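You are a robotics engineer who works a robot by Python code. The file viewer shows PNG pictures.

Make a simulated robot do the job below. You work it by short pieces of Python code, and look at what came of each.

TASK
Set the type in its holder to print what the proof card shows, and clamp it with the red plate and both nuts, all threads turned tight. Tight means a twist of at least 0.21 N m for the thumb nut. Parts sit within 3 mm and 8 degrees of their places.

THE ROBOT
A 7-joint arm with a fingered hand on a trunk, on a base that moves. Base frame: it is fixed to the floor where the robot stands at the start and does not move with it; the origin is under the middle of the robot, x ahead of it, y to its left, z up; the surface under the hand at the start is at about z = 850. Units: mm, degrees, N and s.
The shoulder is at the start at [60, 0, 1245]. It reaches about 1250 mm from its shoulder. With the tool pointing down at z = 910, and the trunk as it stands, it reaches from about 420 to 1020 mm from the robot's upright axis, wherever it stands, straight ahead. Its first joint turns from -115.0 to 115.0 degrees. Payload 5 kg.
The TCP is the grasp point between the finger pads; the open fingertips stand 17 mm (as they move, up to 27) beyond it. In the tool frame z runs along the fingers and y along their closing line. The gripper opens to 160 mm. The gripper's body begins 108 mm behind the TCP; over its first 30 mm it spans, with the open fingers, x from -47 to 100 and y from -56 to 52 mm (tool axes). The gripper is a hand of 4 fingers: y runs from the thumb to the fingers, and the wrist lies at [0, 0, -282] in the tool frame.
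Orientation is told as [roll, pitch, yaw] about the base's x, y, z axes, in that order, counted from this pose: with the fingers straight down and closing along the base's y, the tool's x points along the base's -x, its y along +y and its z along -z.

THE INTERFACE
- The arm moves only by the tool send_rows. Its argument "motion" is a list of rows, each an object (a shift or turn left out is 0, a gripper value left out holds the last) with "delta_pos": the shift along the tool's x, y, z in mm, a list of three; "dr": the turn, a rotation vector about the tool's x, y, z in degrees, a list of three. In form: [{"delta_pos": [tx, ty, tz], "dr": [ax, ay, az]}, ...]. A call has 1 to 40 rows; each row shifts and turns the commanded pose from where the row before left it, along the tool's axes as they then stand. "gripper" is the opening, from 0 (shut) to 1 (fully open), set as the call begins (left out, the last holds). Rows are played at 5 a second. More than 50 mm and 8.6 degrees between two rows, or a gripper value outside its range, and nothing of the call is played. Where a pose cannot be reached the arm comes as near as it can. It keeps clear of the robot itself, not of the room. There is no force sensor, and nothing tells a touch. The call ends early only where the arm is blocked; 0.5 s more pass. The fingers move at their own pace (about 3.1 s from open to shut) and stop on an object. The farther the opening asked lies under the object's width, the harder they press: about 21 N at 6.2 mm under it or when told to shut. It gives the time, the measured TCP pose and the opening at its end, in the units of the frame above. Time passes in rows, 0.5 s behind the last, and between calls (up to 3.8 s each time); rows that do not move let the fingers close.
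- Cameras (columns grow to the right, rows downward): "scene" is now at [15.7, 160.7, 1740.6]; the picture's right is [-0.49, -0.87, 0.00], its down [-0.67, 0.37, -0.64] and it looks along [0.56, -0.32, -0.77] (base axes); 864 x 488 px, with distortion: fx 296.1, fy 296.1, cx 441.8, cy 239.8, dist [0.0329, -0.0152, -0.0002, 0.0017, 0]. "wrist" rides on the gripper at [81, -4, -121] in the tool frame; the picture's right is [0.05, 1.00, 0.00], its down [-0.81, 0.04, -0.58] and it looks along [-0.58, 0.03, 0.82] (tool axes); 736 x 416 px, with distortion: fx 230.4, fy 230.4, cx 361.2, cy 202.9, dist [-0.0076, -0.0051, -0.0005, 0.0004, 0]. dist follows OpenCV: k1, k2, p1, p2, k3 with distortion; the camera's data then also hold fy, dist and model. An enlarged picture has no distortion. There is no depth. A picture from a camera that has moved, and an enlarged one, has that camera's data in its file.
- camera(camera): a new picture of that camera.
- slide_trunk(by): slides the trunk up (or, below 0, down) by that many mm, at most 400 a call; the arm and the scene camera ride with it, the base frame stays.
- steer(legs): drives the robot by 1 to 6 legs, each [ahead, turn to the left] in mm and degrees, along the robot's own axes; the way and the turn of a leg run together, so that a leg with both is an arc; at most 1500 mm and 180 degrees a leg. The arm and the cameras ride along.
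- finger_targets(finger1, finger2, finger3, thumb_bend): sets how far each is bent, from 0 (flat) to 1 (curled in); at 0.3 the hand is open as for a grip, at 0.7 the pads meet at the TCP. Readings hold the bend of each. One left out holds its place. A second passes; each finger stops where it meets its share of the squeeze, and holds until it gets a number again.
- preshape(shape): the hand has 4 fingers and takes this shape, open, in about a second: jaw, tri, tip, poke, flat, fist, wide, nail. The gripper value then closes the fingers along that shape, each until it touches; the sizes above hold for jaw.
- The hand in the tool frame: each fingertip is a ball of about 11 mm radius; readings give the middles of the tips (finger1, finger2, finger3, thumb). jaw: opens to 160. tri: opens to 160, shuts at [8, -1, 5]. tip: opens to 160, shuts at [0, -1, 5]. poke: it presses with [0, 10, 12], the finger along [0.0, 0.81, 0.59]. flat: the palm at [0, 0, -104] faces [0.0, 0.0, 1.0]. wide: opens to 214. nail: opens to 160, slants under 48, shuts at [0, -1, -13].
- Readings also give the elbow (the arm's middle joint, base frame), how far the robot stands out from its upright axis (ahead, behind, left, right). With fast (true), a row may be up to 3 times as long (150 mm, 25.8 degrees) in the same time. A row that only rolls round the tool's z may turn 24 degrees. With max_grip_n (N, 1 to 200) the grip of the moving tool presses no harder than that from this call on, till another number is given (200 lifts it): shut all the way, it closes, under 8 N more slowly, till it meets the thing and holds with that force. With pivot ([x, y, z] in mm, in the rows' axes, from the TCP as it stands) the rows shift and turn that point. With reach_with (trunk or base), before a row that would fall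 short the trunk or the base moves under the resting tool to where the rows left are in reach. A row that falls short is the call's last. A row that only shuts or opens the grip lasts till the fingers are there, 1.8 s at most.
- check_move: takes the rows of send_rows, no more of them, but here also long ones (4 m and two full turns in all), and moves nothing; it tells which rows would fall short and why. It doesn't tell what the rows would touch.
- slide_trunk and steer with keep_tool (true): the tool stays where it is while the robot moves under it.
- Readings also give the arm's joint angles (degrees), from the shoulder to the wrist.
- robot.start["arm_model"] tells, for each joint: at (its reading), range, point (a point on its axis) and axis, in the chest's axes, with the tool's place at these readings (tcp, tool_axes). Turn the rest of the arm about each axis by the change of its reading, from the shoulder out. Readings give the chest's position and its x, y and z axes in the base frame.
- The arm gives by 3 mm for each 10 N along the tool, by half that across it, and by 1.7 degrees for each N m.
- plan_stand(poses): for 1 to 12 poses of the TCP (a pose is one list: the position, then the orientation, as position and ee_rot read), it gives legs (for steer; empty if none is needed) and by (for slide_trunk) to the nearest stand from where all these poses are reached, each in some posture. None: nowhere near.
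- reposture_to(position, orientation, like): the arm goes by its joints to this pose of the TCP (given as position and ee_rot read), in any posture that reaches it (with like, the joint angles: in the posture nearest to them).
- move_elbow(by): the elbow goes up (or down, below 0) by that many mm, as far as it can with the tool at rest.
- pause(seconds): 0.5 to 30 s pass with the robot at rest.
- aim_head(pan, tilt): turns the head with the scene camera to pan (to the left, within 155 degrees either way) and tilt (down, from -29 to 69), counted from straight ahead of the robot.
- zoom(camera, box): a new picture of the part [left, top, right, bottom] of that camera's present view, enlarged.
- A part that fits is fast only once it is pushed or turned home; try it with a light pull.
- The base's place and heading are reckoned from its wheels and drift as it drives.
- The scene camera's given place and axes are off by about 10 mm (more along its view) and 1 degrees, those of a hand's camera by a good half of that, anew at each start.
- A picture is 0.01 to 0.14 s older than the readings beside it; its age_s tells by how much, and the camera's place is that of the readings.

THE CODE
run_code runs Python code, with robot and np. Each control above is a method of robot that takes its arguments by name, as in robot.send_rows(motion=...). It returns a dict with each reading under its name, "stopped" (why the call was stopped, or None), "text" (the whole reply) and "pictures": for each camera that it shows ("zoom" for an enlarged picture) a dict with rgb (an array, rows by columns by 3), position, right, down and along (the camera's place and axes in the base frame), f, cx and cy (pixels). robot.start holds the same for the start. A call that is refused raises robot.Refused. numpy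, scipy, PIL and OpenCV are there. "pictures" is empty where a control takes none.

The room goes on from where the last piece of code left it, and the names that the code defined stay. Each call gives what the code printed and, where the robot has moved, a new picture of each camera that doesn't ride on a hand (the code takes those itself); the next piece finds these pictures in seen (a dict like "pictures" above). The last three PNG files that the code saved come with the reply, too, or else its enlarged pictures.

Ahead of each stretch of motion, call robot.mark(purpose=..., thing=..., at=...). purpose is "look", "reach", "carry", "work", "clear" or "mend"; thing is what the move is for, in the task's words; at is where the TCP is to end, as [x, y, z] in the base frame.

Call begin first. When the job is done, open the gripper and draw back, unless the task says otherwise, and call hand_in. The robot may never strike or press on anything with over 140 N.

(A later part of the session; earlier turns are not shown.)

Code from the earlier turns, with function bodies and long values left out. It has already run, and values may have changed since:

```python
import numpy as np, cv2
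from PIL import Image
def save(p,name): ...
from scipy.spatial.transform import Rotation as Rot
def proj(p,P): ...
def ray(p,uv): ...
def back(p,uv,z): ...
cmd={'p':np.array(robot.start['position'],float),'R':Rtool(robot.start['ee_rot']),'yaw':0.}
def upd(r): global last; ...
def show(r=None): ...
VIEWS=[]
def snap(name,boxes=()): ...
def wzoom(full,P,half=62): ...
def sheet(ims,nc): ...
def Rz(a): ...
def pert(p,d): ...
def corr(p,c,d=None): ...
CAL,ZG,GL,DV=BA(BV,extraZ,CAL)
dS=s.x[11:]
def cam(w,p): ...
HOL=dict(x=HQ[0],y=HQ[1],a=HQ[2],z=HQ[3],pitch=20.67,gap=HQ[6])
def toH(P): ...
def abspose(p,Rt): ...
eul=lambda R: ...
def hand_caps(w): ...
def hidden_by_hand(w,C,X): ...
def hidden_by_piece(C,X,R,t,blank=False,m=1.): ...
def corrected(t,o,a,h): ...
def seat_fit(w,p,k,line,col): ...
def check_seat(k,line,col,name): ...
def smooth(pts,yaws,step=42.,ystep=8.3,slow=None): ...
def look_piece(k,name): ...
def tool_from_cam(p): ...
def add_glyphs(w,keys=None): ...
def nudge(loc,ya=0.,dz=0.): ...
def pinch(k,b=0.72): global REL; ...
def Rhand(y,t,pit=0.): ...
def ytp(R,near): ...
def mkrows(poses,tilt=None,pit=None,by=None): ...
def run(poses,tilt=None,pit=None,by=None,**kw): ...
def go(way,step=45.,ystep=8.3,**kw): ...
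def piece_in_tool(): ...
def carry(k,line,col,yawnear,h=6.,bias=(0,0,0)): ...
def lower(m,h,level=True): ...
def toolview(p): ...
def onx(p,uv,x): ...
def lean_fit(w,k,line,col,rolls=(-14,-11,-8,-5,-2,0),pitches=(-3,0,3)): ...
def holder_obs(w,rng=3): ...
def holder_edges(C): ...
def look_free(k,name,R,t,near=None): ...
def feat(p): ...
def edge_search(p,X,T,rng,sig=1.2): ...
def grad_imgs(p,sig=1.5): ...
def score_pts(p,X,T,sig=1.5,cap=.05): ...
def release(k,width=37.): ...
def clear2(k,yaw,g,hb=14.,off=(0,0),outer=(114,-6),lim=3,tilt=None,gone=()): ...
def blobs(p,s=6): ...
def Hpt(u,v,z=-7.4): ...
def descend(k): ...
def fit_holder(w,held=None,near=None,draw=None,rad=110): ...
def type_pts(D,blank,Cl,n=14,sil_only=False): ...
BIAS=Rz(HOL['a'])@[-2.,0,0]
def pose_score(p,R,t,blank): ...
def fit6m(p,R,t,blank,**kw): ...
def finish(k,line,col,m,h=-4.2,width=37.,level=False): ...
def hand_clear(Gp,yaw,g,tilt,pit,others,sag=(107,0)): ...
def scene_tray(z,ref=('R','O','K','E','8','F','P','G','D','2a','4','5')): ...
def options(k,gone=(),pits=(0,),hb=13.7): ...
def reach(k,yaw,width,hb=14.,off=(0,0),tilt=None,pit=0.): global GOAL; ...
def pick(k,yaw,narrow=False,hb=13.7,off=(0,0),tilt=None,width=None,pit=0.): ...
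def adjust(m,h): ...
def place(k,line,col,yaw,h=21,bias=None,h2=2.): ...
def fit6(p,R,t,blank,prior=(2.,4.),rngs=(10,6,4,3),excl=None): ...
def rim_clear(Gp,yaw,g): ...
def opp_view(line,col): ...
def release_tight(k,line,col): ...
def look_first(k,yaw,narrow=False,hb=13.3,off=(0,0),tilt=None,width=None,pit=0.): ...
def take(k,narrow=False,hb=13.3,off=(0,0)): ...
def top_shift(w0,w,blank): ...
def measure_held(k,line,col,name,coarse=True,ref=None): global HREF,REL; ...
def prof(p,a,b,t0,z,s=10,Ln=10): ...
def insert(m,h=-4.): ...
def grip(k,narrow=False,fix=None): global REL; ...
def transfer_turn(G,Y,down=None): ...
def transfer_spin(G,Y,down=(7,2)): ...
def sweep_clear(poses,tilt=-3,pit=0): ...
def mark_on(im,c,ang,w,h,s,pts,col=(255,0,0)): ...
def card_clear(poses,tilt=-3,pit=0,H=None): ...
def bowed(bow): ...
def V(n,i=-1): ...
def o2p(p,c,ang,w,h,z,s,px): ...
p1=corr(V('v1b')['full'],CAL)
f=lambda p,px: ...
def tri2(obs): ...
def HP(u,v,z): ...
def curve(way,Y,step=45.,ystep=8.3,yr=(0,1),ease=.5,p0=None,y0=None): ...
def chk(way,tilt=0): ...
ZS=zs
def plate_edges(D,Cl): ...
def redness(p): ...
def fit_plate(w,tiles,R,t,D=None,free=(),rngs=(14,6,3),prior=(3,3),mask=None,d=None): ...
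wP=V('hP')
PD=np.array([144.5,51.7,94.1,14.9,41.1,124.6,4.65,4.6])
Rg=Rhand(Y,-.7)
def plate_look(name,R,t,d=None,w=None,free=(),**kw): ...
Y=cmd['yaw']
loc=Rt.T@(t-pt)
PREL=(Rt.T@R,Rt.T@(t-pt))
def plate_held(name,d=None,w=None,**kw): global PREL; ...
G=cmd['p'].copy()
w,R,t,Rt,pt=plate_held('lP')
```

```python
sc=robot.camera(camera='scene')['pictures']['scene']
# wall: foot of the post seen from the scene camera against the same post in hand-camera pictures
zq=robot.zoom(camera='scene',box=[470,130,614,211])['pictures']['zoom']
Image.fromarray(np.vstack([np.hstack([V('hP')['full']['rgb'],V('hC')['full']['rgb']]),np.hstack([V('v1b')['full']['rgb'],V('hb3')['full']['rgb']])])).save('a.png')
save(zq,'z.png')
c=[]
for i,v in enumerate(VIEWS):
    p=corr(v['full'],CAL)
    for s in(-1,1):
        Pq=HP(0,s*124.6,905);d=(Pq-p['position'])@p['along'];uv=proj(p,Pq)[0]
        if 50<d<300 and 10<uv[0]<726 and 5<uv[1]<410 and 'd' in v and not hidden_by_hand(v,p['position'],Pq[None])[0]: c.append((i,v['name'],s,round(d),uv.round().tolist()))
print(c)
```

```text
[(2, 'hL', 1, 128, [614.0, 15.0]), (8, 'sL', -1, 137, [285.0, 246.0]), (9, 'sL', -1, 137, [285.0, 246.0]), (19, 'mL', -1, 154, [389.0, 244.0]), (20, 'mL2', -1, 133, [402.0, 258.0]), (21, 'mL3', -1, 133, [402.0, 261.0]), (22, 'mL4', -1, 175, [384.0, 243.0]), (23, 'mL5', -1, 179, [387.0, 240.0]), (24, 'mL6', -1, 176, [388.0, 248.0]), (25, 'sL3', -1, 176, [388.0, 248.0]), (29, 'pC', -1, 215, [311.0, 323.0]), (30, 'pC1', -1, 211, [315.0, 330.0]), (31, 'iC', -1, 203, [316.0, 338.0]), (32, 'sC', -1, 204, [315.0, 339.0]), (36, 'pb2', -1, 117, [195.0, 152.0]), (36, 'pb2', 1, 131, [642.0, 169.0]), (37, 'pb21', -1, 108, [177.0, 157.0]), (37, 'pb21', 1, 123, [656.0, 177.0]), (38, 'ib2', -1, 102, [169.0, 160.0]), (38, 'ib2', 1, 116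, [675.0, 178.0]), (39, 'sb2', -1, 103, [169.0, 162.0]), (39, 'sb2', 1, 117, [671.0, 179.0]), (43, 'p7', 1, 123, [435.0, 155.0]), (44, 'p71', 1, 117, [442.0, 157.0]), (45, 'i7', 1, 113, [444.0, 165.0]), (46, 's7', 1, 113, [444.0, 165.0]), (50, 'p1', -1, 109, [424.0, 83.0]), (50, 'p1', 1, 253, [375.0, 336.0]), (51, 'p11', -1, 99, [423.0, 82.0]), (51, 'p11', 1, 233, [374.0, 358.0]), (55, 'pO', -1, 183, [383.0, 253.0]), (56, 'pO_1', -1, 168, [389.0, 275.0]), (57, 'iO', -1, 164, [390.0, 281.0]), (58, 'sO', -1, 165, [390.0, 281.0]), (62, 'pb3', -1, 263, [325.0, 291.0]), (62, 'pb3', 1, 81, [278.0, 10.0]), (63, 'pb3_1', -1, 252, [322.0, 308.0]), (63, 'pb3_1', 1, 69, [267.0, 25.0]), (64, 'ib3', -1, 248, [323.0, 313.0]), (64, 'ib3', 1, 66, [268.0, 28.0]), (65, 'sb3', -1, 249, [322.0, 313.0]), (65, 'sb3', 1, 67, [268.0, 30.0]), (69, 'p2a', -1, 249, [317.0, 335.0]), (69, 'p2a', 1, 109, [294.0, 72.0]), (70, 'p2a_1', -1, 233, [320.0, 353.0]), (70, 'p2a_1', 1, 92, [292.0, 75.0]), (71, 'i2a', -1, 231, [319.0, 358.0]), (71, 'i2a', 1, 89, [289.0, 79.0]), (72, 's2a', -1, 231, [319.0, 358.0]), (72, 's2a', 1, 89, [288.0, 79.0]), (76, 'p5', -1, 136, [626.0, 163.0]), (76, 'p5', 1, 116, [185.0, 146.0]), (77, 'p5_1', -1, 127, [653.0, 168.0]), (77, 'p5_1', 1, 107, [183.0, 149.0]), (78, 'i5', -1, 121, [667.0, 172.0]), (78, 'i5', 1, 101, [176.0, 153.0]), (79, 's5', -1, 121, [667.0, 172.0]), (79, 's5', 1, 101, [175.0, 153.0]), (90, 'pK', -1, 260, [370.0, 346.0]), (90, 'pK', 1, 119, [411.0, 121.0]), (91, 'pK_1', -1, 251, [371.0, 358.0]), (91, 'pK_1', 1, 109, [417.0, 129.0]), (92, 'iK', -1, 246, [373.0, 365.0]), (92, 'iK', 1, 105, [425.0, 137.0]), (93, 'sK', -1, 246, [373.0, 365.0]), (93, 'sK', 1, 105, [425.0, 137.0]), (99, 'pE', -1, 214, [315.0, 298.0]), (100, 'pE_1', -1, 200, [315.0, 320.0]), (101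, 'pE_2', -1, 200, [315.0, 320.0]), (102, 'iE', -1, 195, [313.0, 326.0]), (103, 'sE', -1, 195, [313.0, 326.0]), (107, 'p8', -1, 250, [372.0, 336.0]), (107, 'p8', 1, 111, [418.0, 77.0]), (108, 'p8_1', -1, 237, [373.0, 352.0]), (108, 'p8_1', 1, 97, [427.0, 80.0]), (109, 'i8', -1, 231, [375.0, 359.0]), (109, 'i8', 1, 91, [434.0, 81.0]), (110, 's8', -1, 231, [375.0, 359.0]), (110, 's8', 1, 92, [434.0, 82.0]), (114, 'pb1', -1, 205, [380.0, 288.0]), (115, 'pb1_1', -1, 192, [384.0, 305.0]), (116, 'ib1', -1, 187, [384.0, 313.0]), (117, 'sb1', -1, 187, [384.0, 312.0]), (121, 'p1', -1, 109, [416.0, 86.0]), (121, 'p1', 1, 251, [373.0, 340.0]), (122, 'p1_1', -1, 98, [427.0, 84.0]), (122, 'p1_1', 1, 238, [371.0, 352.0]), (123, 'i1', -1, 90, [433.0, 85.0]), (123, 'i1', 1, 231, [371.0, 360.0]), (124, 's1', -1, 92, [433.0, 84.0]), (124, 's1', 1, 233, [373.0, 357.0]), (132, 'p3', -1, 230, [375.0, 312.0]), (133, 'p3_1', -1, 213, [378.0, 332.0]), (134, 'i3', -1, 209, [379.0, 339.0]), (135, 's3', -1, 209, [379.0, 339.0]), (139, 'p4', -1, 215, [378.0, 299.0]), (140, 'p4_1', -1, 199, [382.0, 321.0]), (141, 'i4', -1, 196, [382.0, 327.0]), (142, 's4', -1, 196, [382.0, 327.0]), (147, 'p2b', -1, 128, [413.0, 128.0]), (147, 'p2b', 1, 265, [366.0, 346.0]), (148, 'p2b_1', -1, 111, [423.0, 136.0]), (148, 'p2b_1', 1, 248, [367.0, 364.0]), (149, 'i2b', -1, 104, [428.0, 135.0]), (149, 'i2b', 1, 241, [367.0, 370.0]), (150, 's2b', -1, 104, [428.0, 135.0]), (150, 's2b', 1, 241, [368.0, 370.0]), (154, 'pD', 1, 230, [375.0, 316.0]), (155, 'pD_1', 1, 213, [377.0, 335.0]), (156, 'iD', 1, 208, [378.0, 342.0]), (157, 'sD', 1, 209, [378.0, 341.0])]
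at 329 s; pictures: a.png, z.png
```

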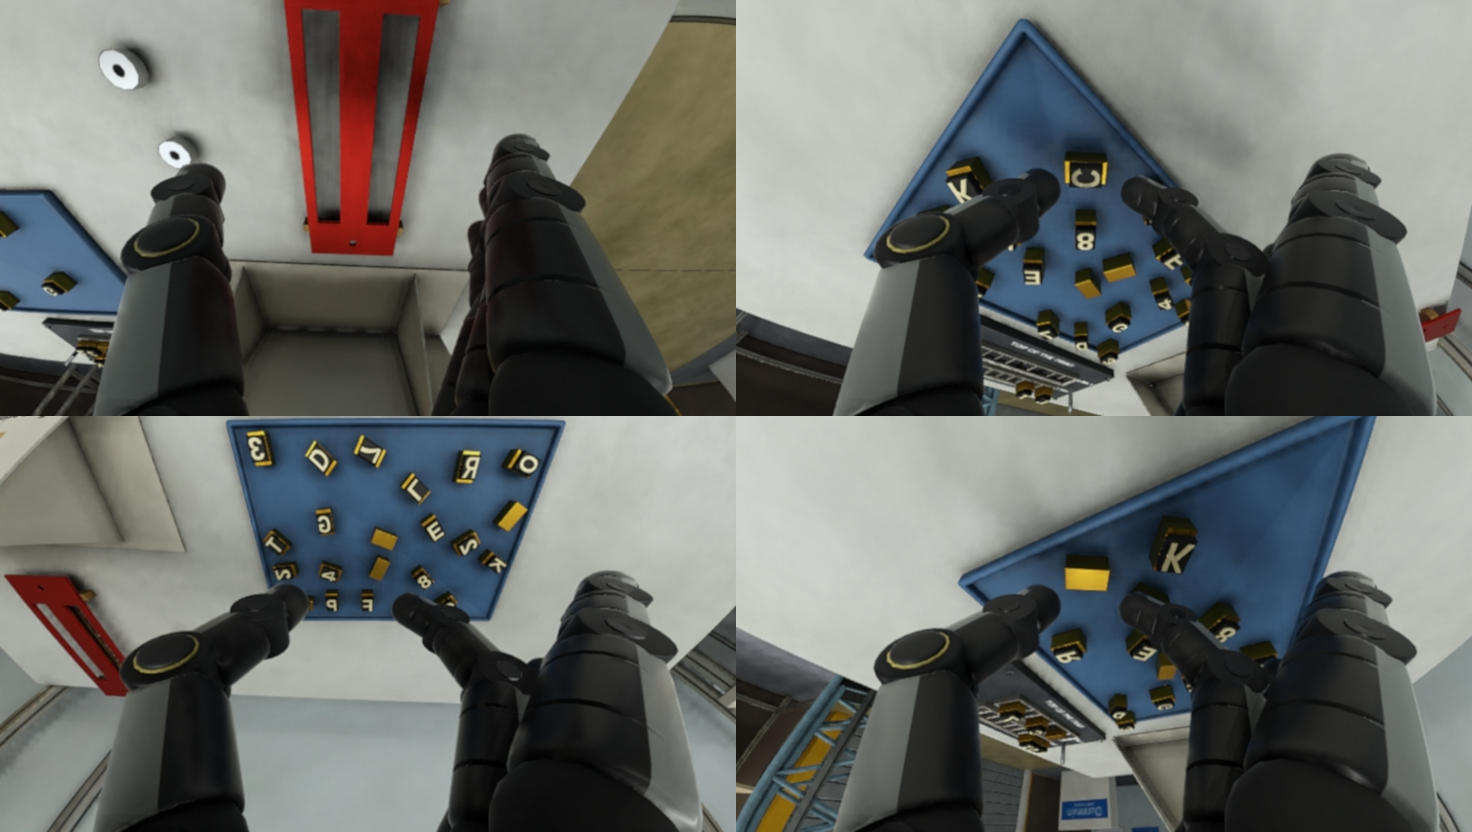

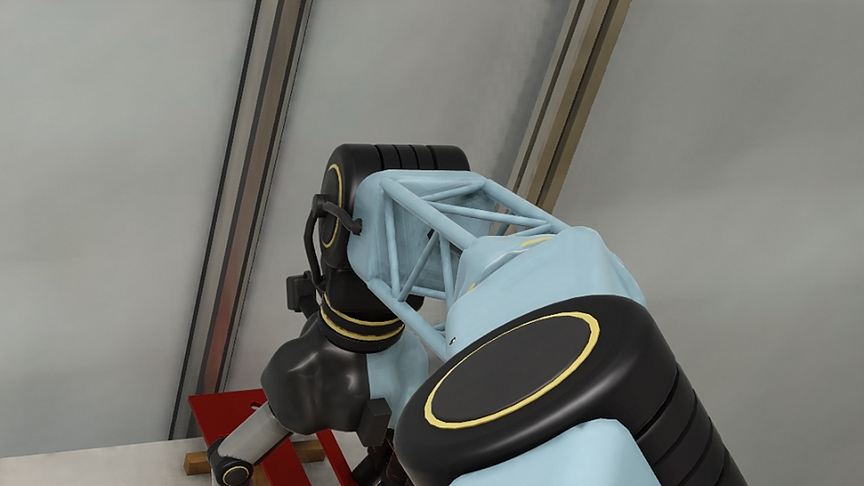

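```python
a=pert(zq,dS);ra=ray(a,[[200,380]])[0];rb=ray(p1,[[30,300]])[0]
s=np.linalg.solve(np.c_[ra[:2],-rb[:2]],(p1['position']-a['position'])[:2]);print('post',toH(a['position']+ra*s[0]))
def side(p,P0,wd=30,z0=862,z1=920,s=8,axis=None):
    dv=(P0-p['position'])[:2];dv/=np.linalg.norm(dv);rt=np.array([dv[1],-dv[0],0])
    u,v=np.meshgrid((np.arange(int(wd*s))-wd*s/2)/s,z1-np.arange(int((z1-z0)*s))/s)
    P=np.r_[P0[:2],0]+u[...,None]*rt+v[...,None]*np.array([0,0,1.]);uv=proj(p,P.reshape(-1,3)).reshape(u.shape+(2,)).astype(np.float32)
    im=cv2.remap(p['rgb'],uv[...,0],uv[...,1],cv2.INTER_CUBIC);im=(255*(im/255.)**.7).astype(np.uint8);im[::6,int(wd*s/2)]=(255,0,0)
    for z in range(int(np.ceil(z0/10)*10),int(z1),10): im[int((z1-z)*s),:10]=(0,255,0)
    return im
def best(v,P):
    b=None
    for p in [v['full']]+v.get('tiles',[])+([v['zF']] if 'zF' in v else []):
        q=cam(v,p);uv=proj(q,[P,P-[0,0,35]])
        if (uv>15).all() and (uv<[720,400]).all() and (b is None or q['f']>b['f']): b=q
    return b
r1=[side(best(VIEWS[i],HP(0,-124.6,908)) or cam(VIEWS[i],VIEWS[i]['full']),HP(0,-124.6,900)) for i in(39,58,79,150,32,135)]
r2=[side(best(VIEWS[i],HP(0,124.6,908)) or cam(VIEWS[i],VIEWS[i]['full']),HP(0,124.6,900)) for i in(39,46,79,93,157,150)]
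Image.fromarray(np.vstack([np.hstack(r1),np.hstack(r2)])).save('a.png')
```

```text
post [[ 392.78 -292.26  240.95]]
at 329 s; pictures: a.png
```

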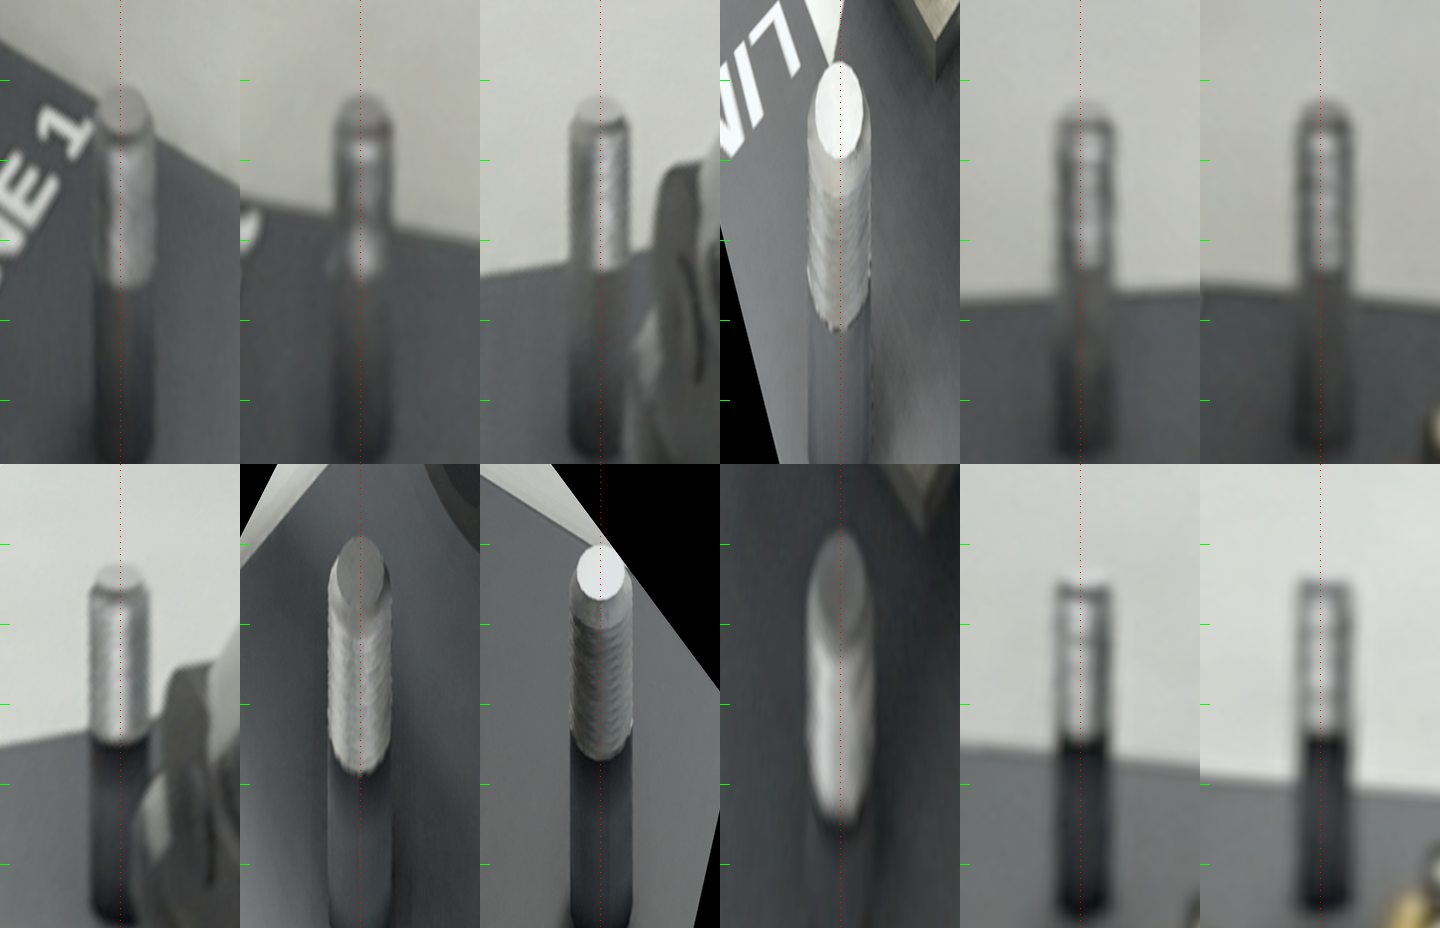

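```python
zf=robot.zoom(camera='scene',box=[160,270,304,351])['pictures']['zoom'];save(zf,'z.png')
a=pert(zf,dS)
for px in([200,310],[400,285],[500,270]): print(px,toH(back(a,[px],0)))
print(toH(back(corr(V('cP')['full'],CAL),[[408,330],[432,336]],856)),toH(back(corr(V('hP')['full'],CAL),[[245,266],[416,273],[230,260]],856)))
```

```text
[200, 310] [[ 654.86 1582.01 -873.53]]
[400, 285] [[ 652.94 1371.42 -873.53]]
[500, 270] [[ 655.18 1265.26 -873.53]]
[[ 262.42 -508.7   -17.53]
 [ 249.1  -540.83  -17.53]] [[ 268.39 -281.41  -17.53]
 [ 265.26 -528.59  -17.53]
 [ 280.14 -263.32  -17.53]]
at 329 s; pictures: z.png
```

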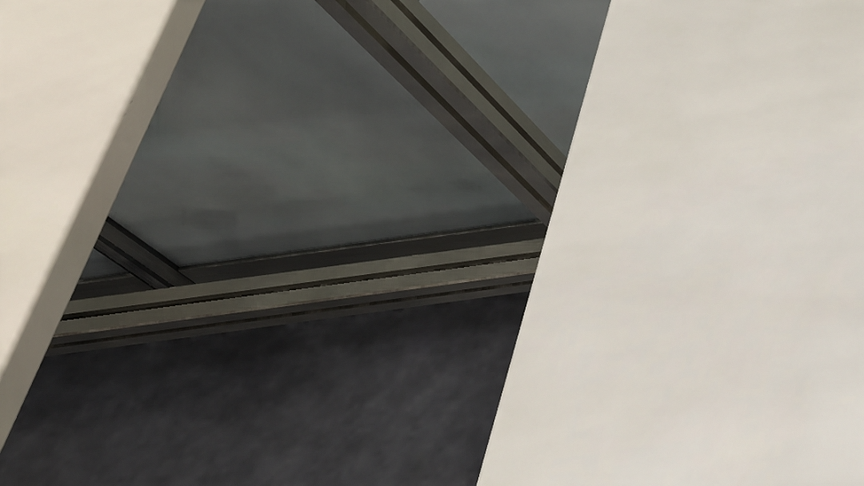

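```python
def plate_goal(z,near):
    best=None
    for f in(90,-90):
        Rg=Rz(HOL['a']+f)@PREL[0].T;Y,ti,pi=ytp(Rg,near)
        if best is None or abs(Y-near)<abs(best[1]-near): best=(HP(0,0,z)-Rg@PREL[1],Y,ti,pi)
    return best
G,Y,ti,pi=plate_goal(920,-110.5);G=G+BIAS*.8+Rz(HOL['a'])@[0,1,0]-[0,0,.8];print(G,Y,ti,pi)
ps=curve([HP(450,-400,928),HP(442,-220,942),HP(400,-50,945),HP(250,35,945),HP(70,20,940),HP(8,2,930),G],Y,step=44,ease=.6,yr=(.33,.85))
OUT=[([x,y,4],2) for x in np.linspace(-146,146,13) for y in(-56,50)]+[([x,y,4],2) for x in(-146,146) for y in(-30,0,30)]+[([81,0,-121],35),([0,0,-140],60),([30,95,-40],12),([-30,95,-40],12)]
ub=np.array([toH(P+Rhand(y,0)@np.array(q))[0] for P,y in ps for q,_ in OUT]);print(len(ps),card_clear(ps,0,0,OUT),'max u',ub[:,0].max(),'min u right of v=-230, behind card',ub[(ub[:,1]<-230),0].min())
assert card_clear(ps,0,0,OUT)[0]>30
run(ps,ti,pi,by=(3,len(ps)-2));show()
w,R,t,Rt,pt=plate_held('pP');save(w['full'],'b.png')
```

```text
[ 411.03 -100.39  921.9 ] -110.5090005224514 -0.6381836196444688 0.06719489930391712
31 (48.7, [np.float64(-146.0), 50, 4], array([ 485., -264.,  938.]), -120) max u 602.6427097118176 min u right of v=-230, behind card 294.39588387549793
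t 335.5 pos [413.2, -102.9, 923.2] rot [0.6, 0.1, -110.6] w 94.8 stopped None | cmd [ 411.03 -100.39  921.9 ] -110.51
pP plate [ 2.41 -0.09 48.77] [-0.34 -0.07 89.87] (400, np.float64(0.31)) | in tool [-0.6  -3.55  2.42] 
   slip [ 0.49 -0.2  -0.24] [-0.3  -0.04 -0.02] [[30.5, 56.5, 6.1], [0.4, 57.2, 6.3], [-30.0, 56.8, 5.7], [0.4, -63.6, 3.6]]
at 335 s; pictures: scene, a.png, b.png
```

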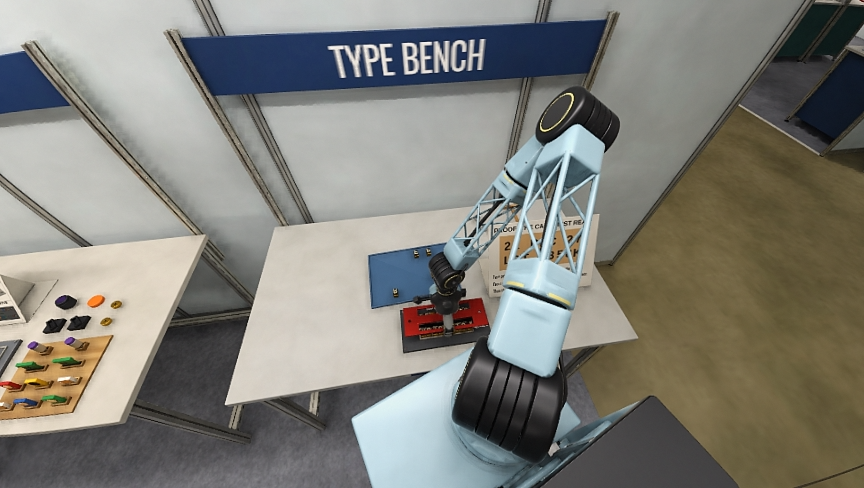

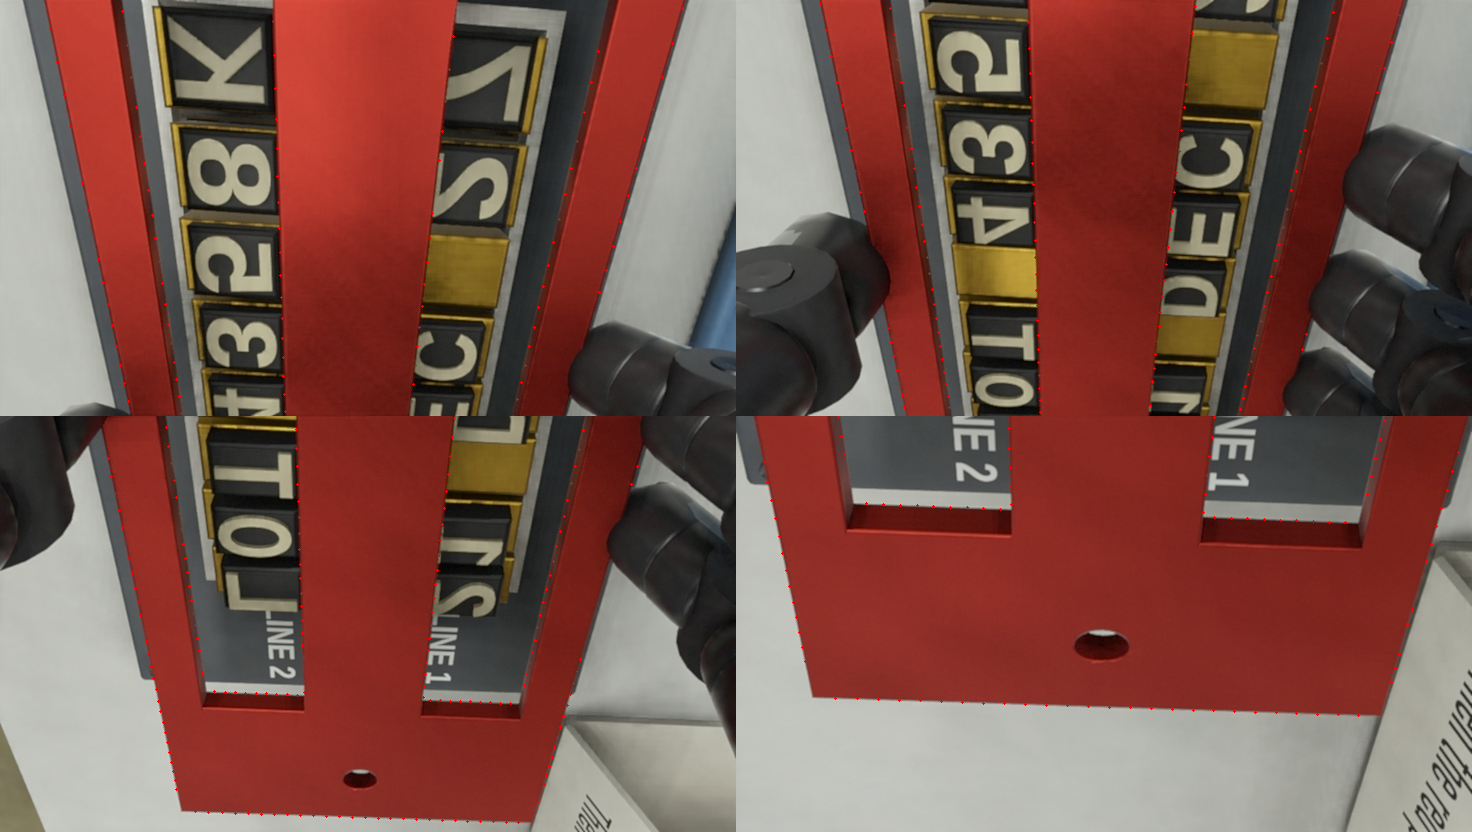

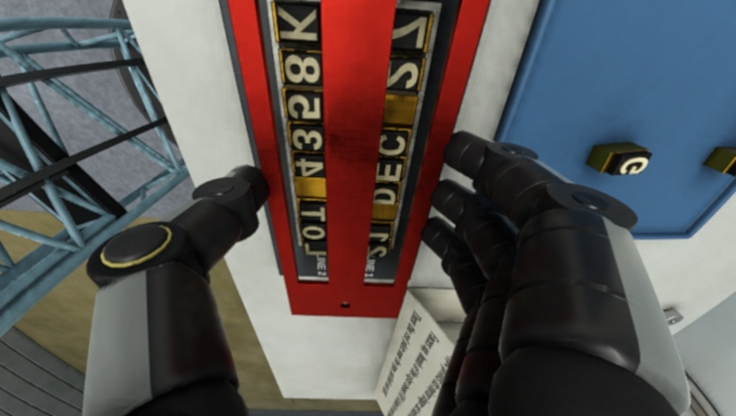

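```python
_hbh=hidden_by_hand
def plate_hides(C,X,R,t,m=1.2):
    Cl=R.T@(C-t);Xl=(X-t)@R;h=np.zeros(len(X),bool)
    for z in(0,-PD[7]):
        Q=Cl+(Xl-Cl)*((z-Cl[2])/(Xl[:,2]-Cl[2]))[:,None];ax,ay=abs(Q[:,0]),abs(Q[:,1])
        h|=(Xl[:,2]<z)&(ax<PD[0]+m)&(ay<PD[1]+m)&~((ax<PD[2]-m)&(ay>PD[3]+m)&(ay<PD[4]-m))
    return h
def plate_vs_holder(w,R,t,draw='h.png'):
    global hidden_by_hand
    hidden_by_hand=lambda w_,C,X:_hbh(w_,C,X)|plate_hides(C,X,R,t)
    try: d,n,eh=fit_holder(w,draw=draw)
    finally: hidden_by_hand=_hbh
    Rt,pt=tool_from_cam(cam(w,w['full']));R2,t2=Rt@PREL[0],pt+Rt@PREL[1];o=toH(t2)[0];an=eul(Rz(-HOL['a'])@R2@Rz(-90))
    print('d',d,n,round(eh,2),'| plate off',o,'z top',t2[2].round(2),'ang',an,'holes',[toH(t2+R2@[s*124.6,0,0])[0] for s in(1,-1)]);return R2,t2,o,an
R2,t2,o,an=plate_vs_holder(w,R,t)
zs2=robot.zoom(camera='scene',box=[385,290,505,358])['pictures']['zoom'];save(zs2,'z.png');print(zs2['position'],ZS['position'])
```

```text
d [-0.04  0.02 -0.65  0.04 -0.01 -0.  ] n23 v0 txt0(0.0px) 0.06 | plate off [ 2.36 -0.01 48.07] z top 921.6 ang [ 0.12 -0.33 -0.13] holes [array([  2.67, 124.63,  48.31]), array([   2.06, -124.64,   47.83])]
[  15.8  160.5 1891.2] [  15.8  160.2 1890.7]
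at 335 s; pictures: h.png, z.png
```

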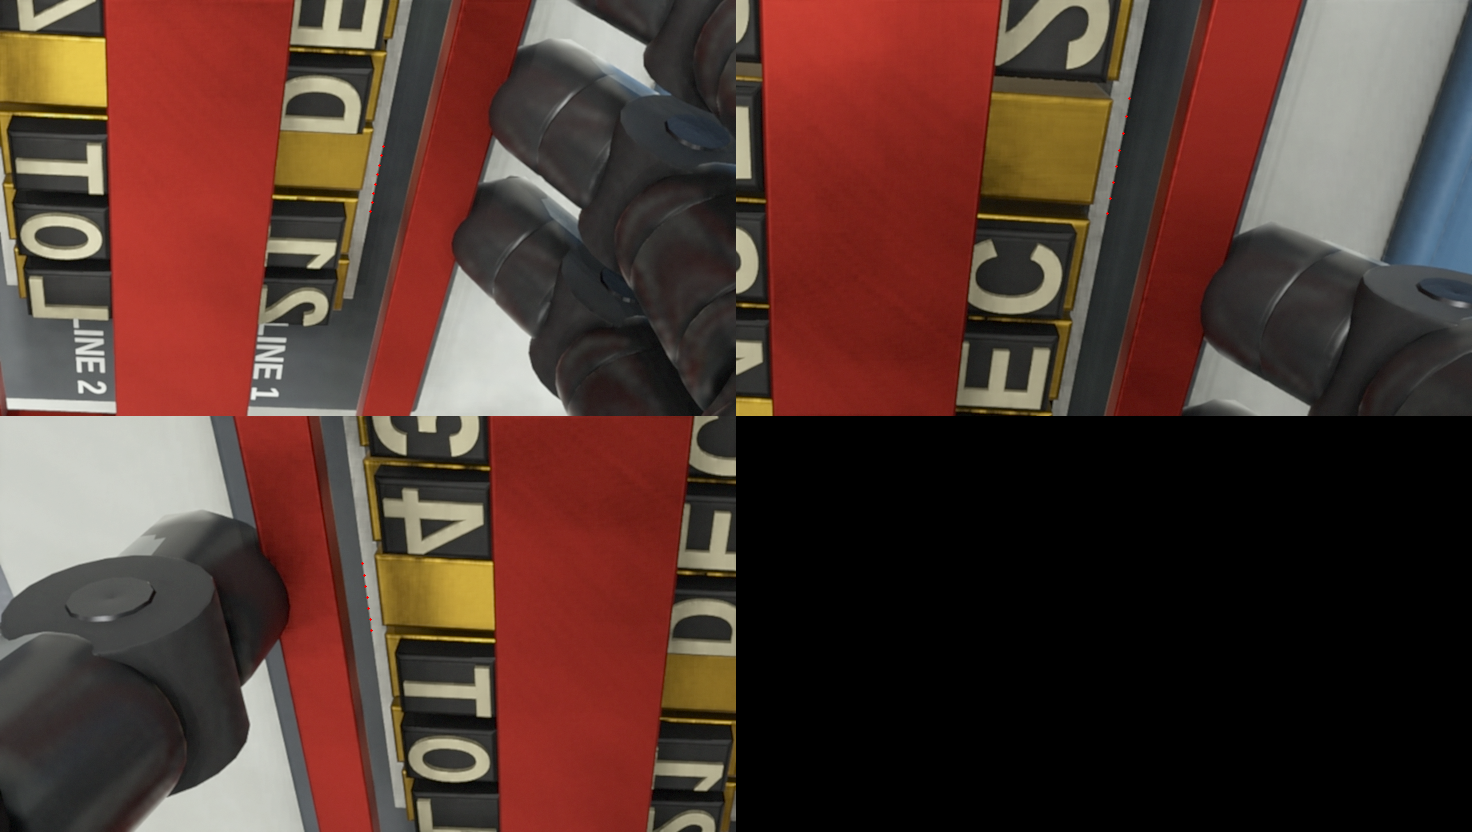

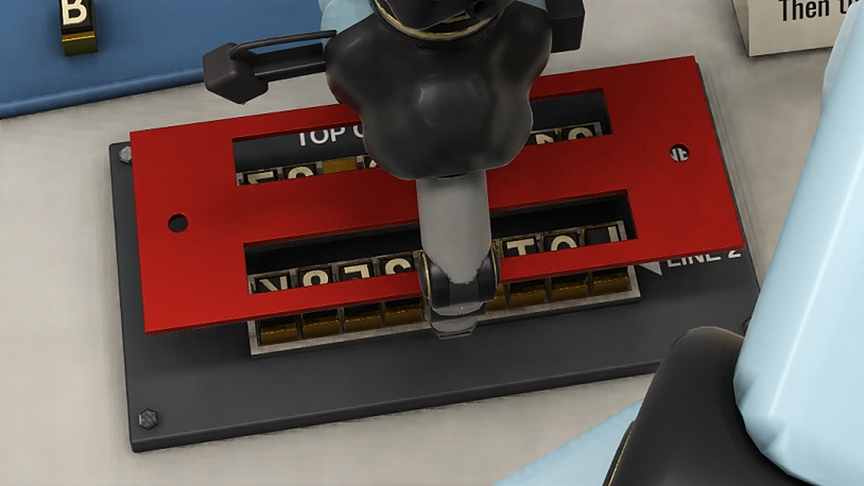

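```python
def crop(p,c,r=22,s=9):
    M=np.array([[s,0,r*s-c[0]*s],[0,s,r*s-c[1]*s]],float);im=cv2.warpAffine(p['rgb'],M,(2*r*s,2*r*s),flags=cv2.INTER_CUBIC);im[r*s,::5]=(0,255,0);im[::5,r*s]=(0,255,0);return im
def shift_to(ref,p,boxes=((120,380,330,470),(95,130,125,300),(30,5,130,70),(740,10,850,60))):
    out=[]
    for l,t_,r,b in boxes:
        a=cv2.cvtColor(ref['rgb'],cv2.COLOR_RGB2GRAY).astype(np.float32)[t_:b,l:r];c=cv2.cvtColor(p['rgb'],cv2.COLOR_RGB2GRAY).astype(np.float32)[t_:b,l:r]
        try: out.append(cv2.findTransformECC(a,c,np.eye(2,3,dtype=np.float32),cv2.MOTION_TRANSLATION)[1][:,2])
        except Exception: pass
    return np.array(out)
print(shift_to(ZS,zs2))
SC=pert(ZS,dS)
def hole_c(p,c,r=16):
    a=p['rgb'].astype(float)[c[1]-r:c[1]+r+1,c[0]-r:c[0]+r+1];yy,xx=np.mgrid[-r:r+1,-r:r+1];ref=np.median(a[np.hypot(xx,yy)>r-3],0)
    dv=np.linalg.norm(a-ref,axis=2);m=(dv>28).astype(np.uint8);n,l,st,ce=cv2.connectedComponentsWithStats(m);k=1+st[1:,4].argmax()
    hull=cv2.convexHull(np.argwhere(l==k)[:,::-1].astype(np.int32));mo=cv2.moments(hull);return np.array([c[0]-r+mo['m10']/mo['m00'],c[1]-r+mo['m01']/mo['m00']])
hl,hr=hole_c(zs2,(178,223)),hole_c(zs2,(679,153));print(hl,hr)
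SL,SR=np.array([181.7,242.]),np.array([677.3,171.])
Image.fromarray(np.hstack([crop(ZS,SL),crop(ZS,SR),crop(zs2,hl),crop(zs2,hr)])).save('a.png')
print('studs',toH(back(SC,[SL,SR],906.4)),'\nholes',toH(back(SC,[hl,hr],921.6)))
```

```text
[[ 0.43  0.11]
 [ 0.52  0.22]
 [ 0.27  0.31]
 [-0.03  0.31]]
[177.62 222.64] [679.08 152.64]
studs [[  -0.38  124.42   32.87]
 [  -0.47 -124.79   32.87]] 
holes [[   2.81  125.     48.07]
 [   2.01 -124.67   48.07]]
at 335 s; pictures: a.png
```

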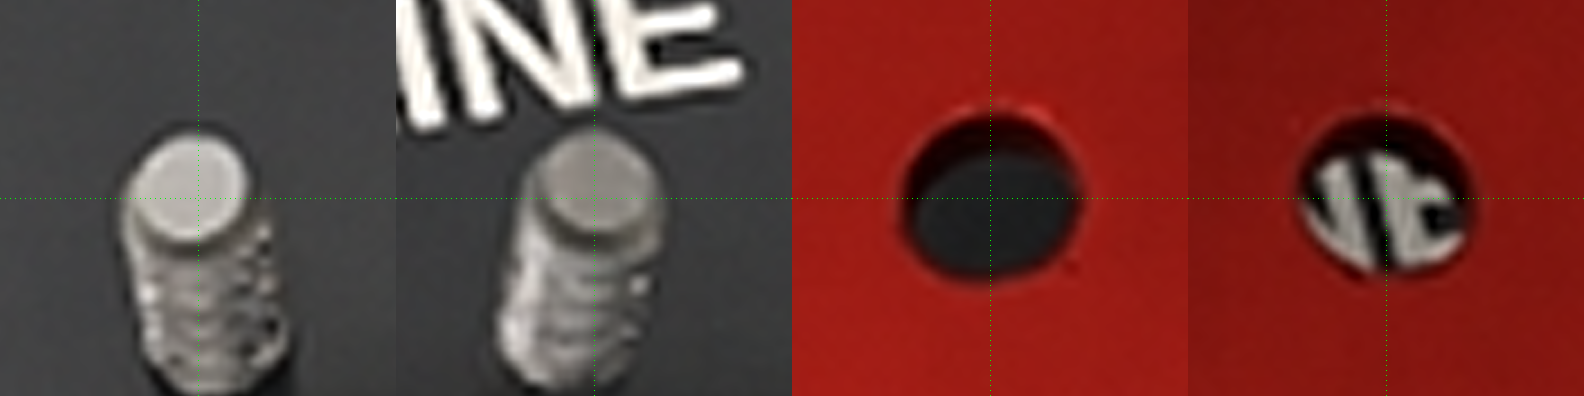

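```python
SL,SR=np.array([181.05,240.75]),np.array([677.75,169.2]);STH=toH(back(SC,[SL,SR],906.4));print(STH)
def move_plate(t2,off,an,dz,fr):
    Rh=Rz(HOL['a']);dR=Rh@Rot.from_euler('xyz',an,degrees=True).as_matrix().T@Rh.T
    G=t2-Rh@[off[0],off[1],0]+[0,0,dz]+dR@(cmd['p']-t2);Y,ti,pi=ytp(dR@cmd['R'],cmd['yaw'])
    run([(G-[0,0,dz*f],Y) for f in fr],ti,pi,by=(0,1));show()
def measure_plate(name):
    w,R,t,Rt,pt=plate_held(name);R2,t2,o,an=plate_vs_holder(w,R,t,None)
    z=robot.zoom(camera='scene',box=[385,290,505,358])['pictures']['zoom'];sh=np.median(shift_to(ZS,z),0);Hs=[t2+R2@[s*124.6,0,0] for s in(1,-1)]
    hs=[hole_c(z,proj(SC,H)[0].round().astype(int)) for H in Hs];e=np.array([toH(back(SC,[h-sh],H[2]))[0] for h,H in zip(hs,Hs)])-STH
    print('scene: holes vs studs',e[:,:2].round(2).tolist(),'shift',sh);Image.fromarray(np.vstack([z['rgb'][:,:792],np.hstack([crop(z,h) for h in hs])])).save('z.png');return t2,o,an,e
move_plate(t2,(2.2,.2),(.1,-.3,-.15),-8.3,(.7,.3,.05,0))
t2,o,an,e=measure_plate('pP1')
```

```text
[[   0.32  124.67   32.87]
 [   0.45 -125.25   32.87]]
t 336.4 pos [411.5, -102.8, 914.6] rot [0.5, -0.3, -110.6] w 94.8 stopped None | cmd [408.89 -99.8  913.6 ] -110.36
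pP1 plate [-1.09  0.68 38.02] [-0.02  0.51 89.91] (402, np.float64(0.32)) | in tool [-0.63 -3.58  2.54] 
   slip [-0.03 -0.03  0.12] [ 0.06 -0.03 -0.01] [[30.5, 56.5, 6.1], [0.4, 57.2, 6.3], [-30.0, 56.8, 5.7], [0.4, -63.6, 3.6]]
d [ 0.92 -0.35  0.42 -0.04 -0.09 -0.03] n20 v0 txt0(0.0px) 0.08 | plate off [ 0.07  0.68 38.44] z top 911.97 ang [-0.51 -0.13 -0.11] holes [array([  0.33, 125.31,  37.32]), array([  -0.19, -123.96,   39.55])]
scene: holes vs studs [[0.46, 0.41], [-0.27, 0.7]] shift [0.63 0.21]
at 336 s; pictures: scene, a.png, z.png
```

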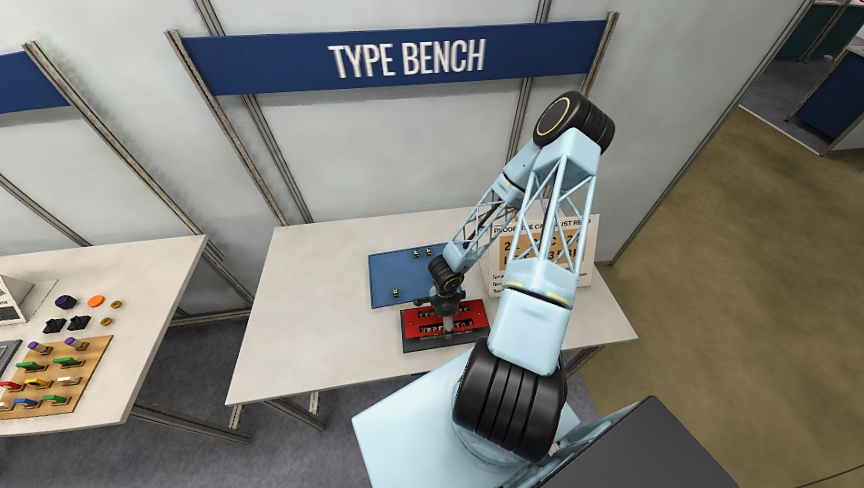

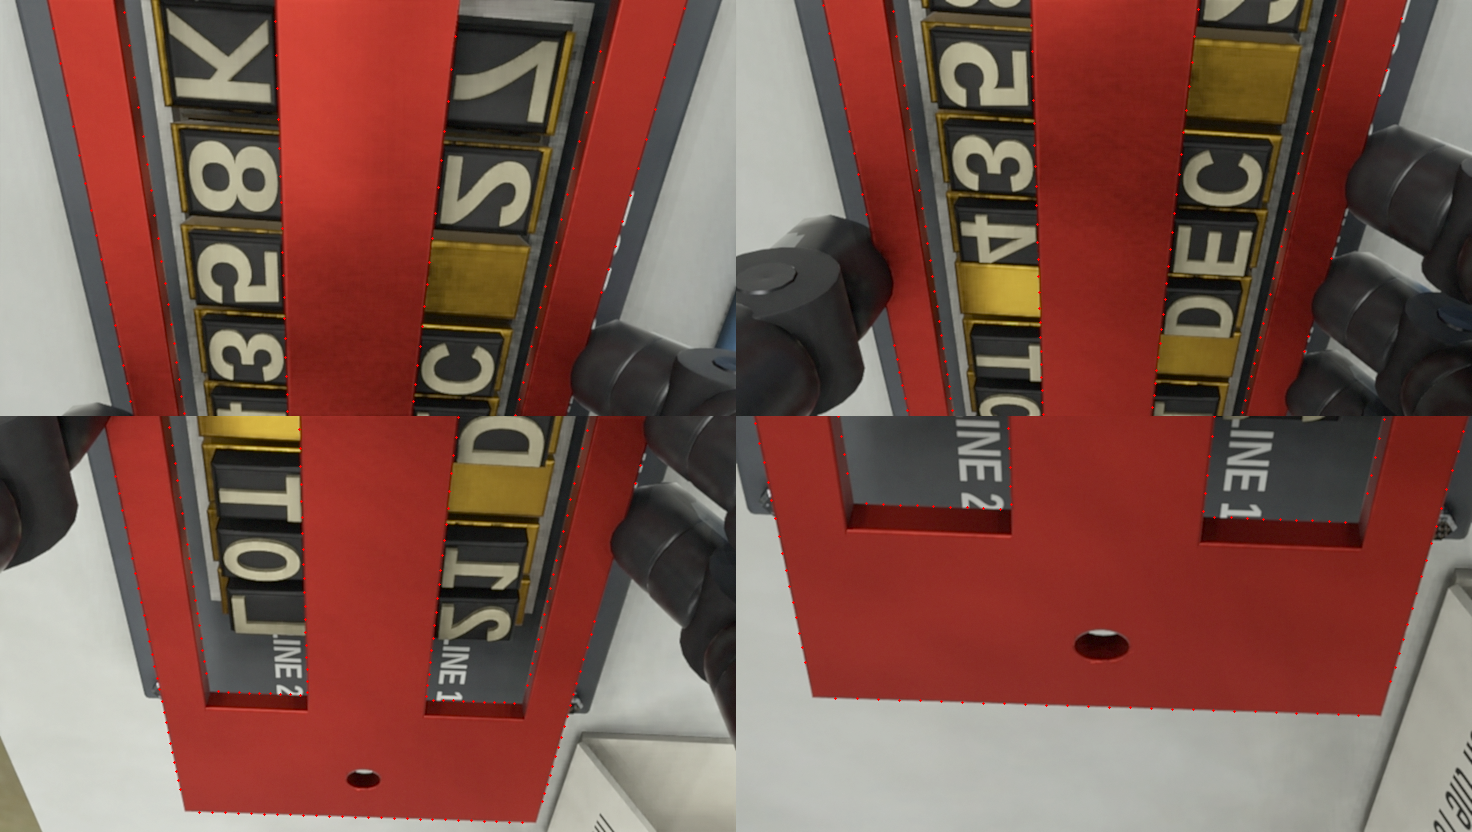

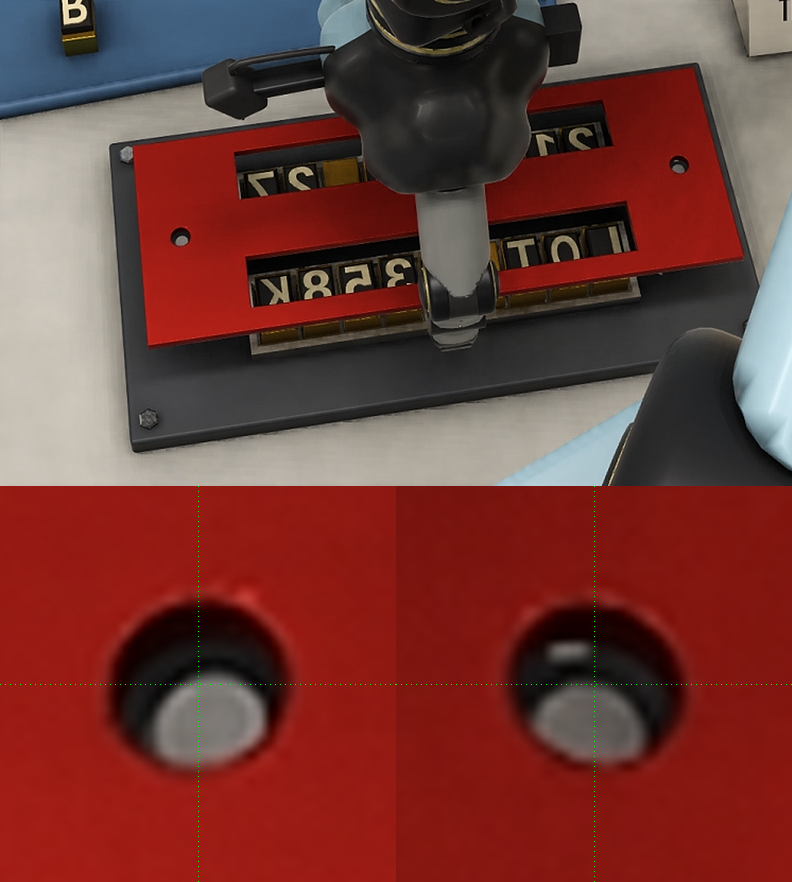

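```python
move_plate(t2,(.05,.45),(-.4,-.1,-.12),-8.,(.95,.7,.35,0))
t2,o,an,e=measure_plate('pP2')
```

```text
t 337.5 pos [409.9, -102.4, 907.7] rot [0.6, 0.2, -110.1] w 94.9 stopped None | cmd [ 408.68 -100.22  905.61] -110.24
pP2 plate [-0.74 -0.84 31.05] [-0.27 -0.13 90.37] (402, np.float64(0.28)) | in tool [-0.64 -3.56  2.53] 
   slip [-0.    0.01 -0.01] [-0.02  0.08  0.  ] [[30.5, 56.5, 6.1], [0.4, 57.2, 6.3], [-30.0, 56.8, 5.7], [0.4, -63.6, 3.6]]
d [ 0.33 -0.13 -0.12 -0.01 -0.04  0.02] n7 v0 txt0(0.0px) 0.02 | plate off [-0.28 -0.83 30.92] z top 904.46 ang [ 0.14 -0.3   0.39] holes [array([ -1.1 , 123.84,  31.2 ]), array([   0.54, -125.5 ,   30.64])]
scene: holes vs studs [[-1.07, -0.71], [0.25, -0.51]] shift [0.49 0.41]
at 338 s; pictures: scene, a.png, z.png
```

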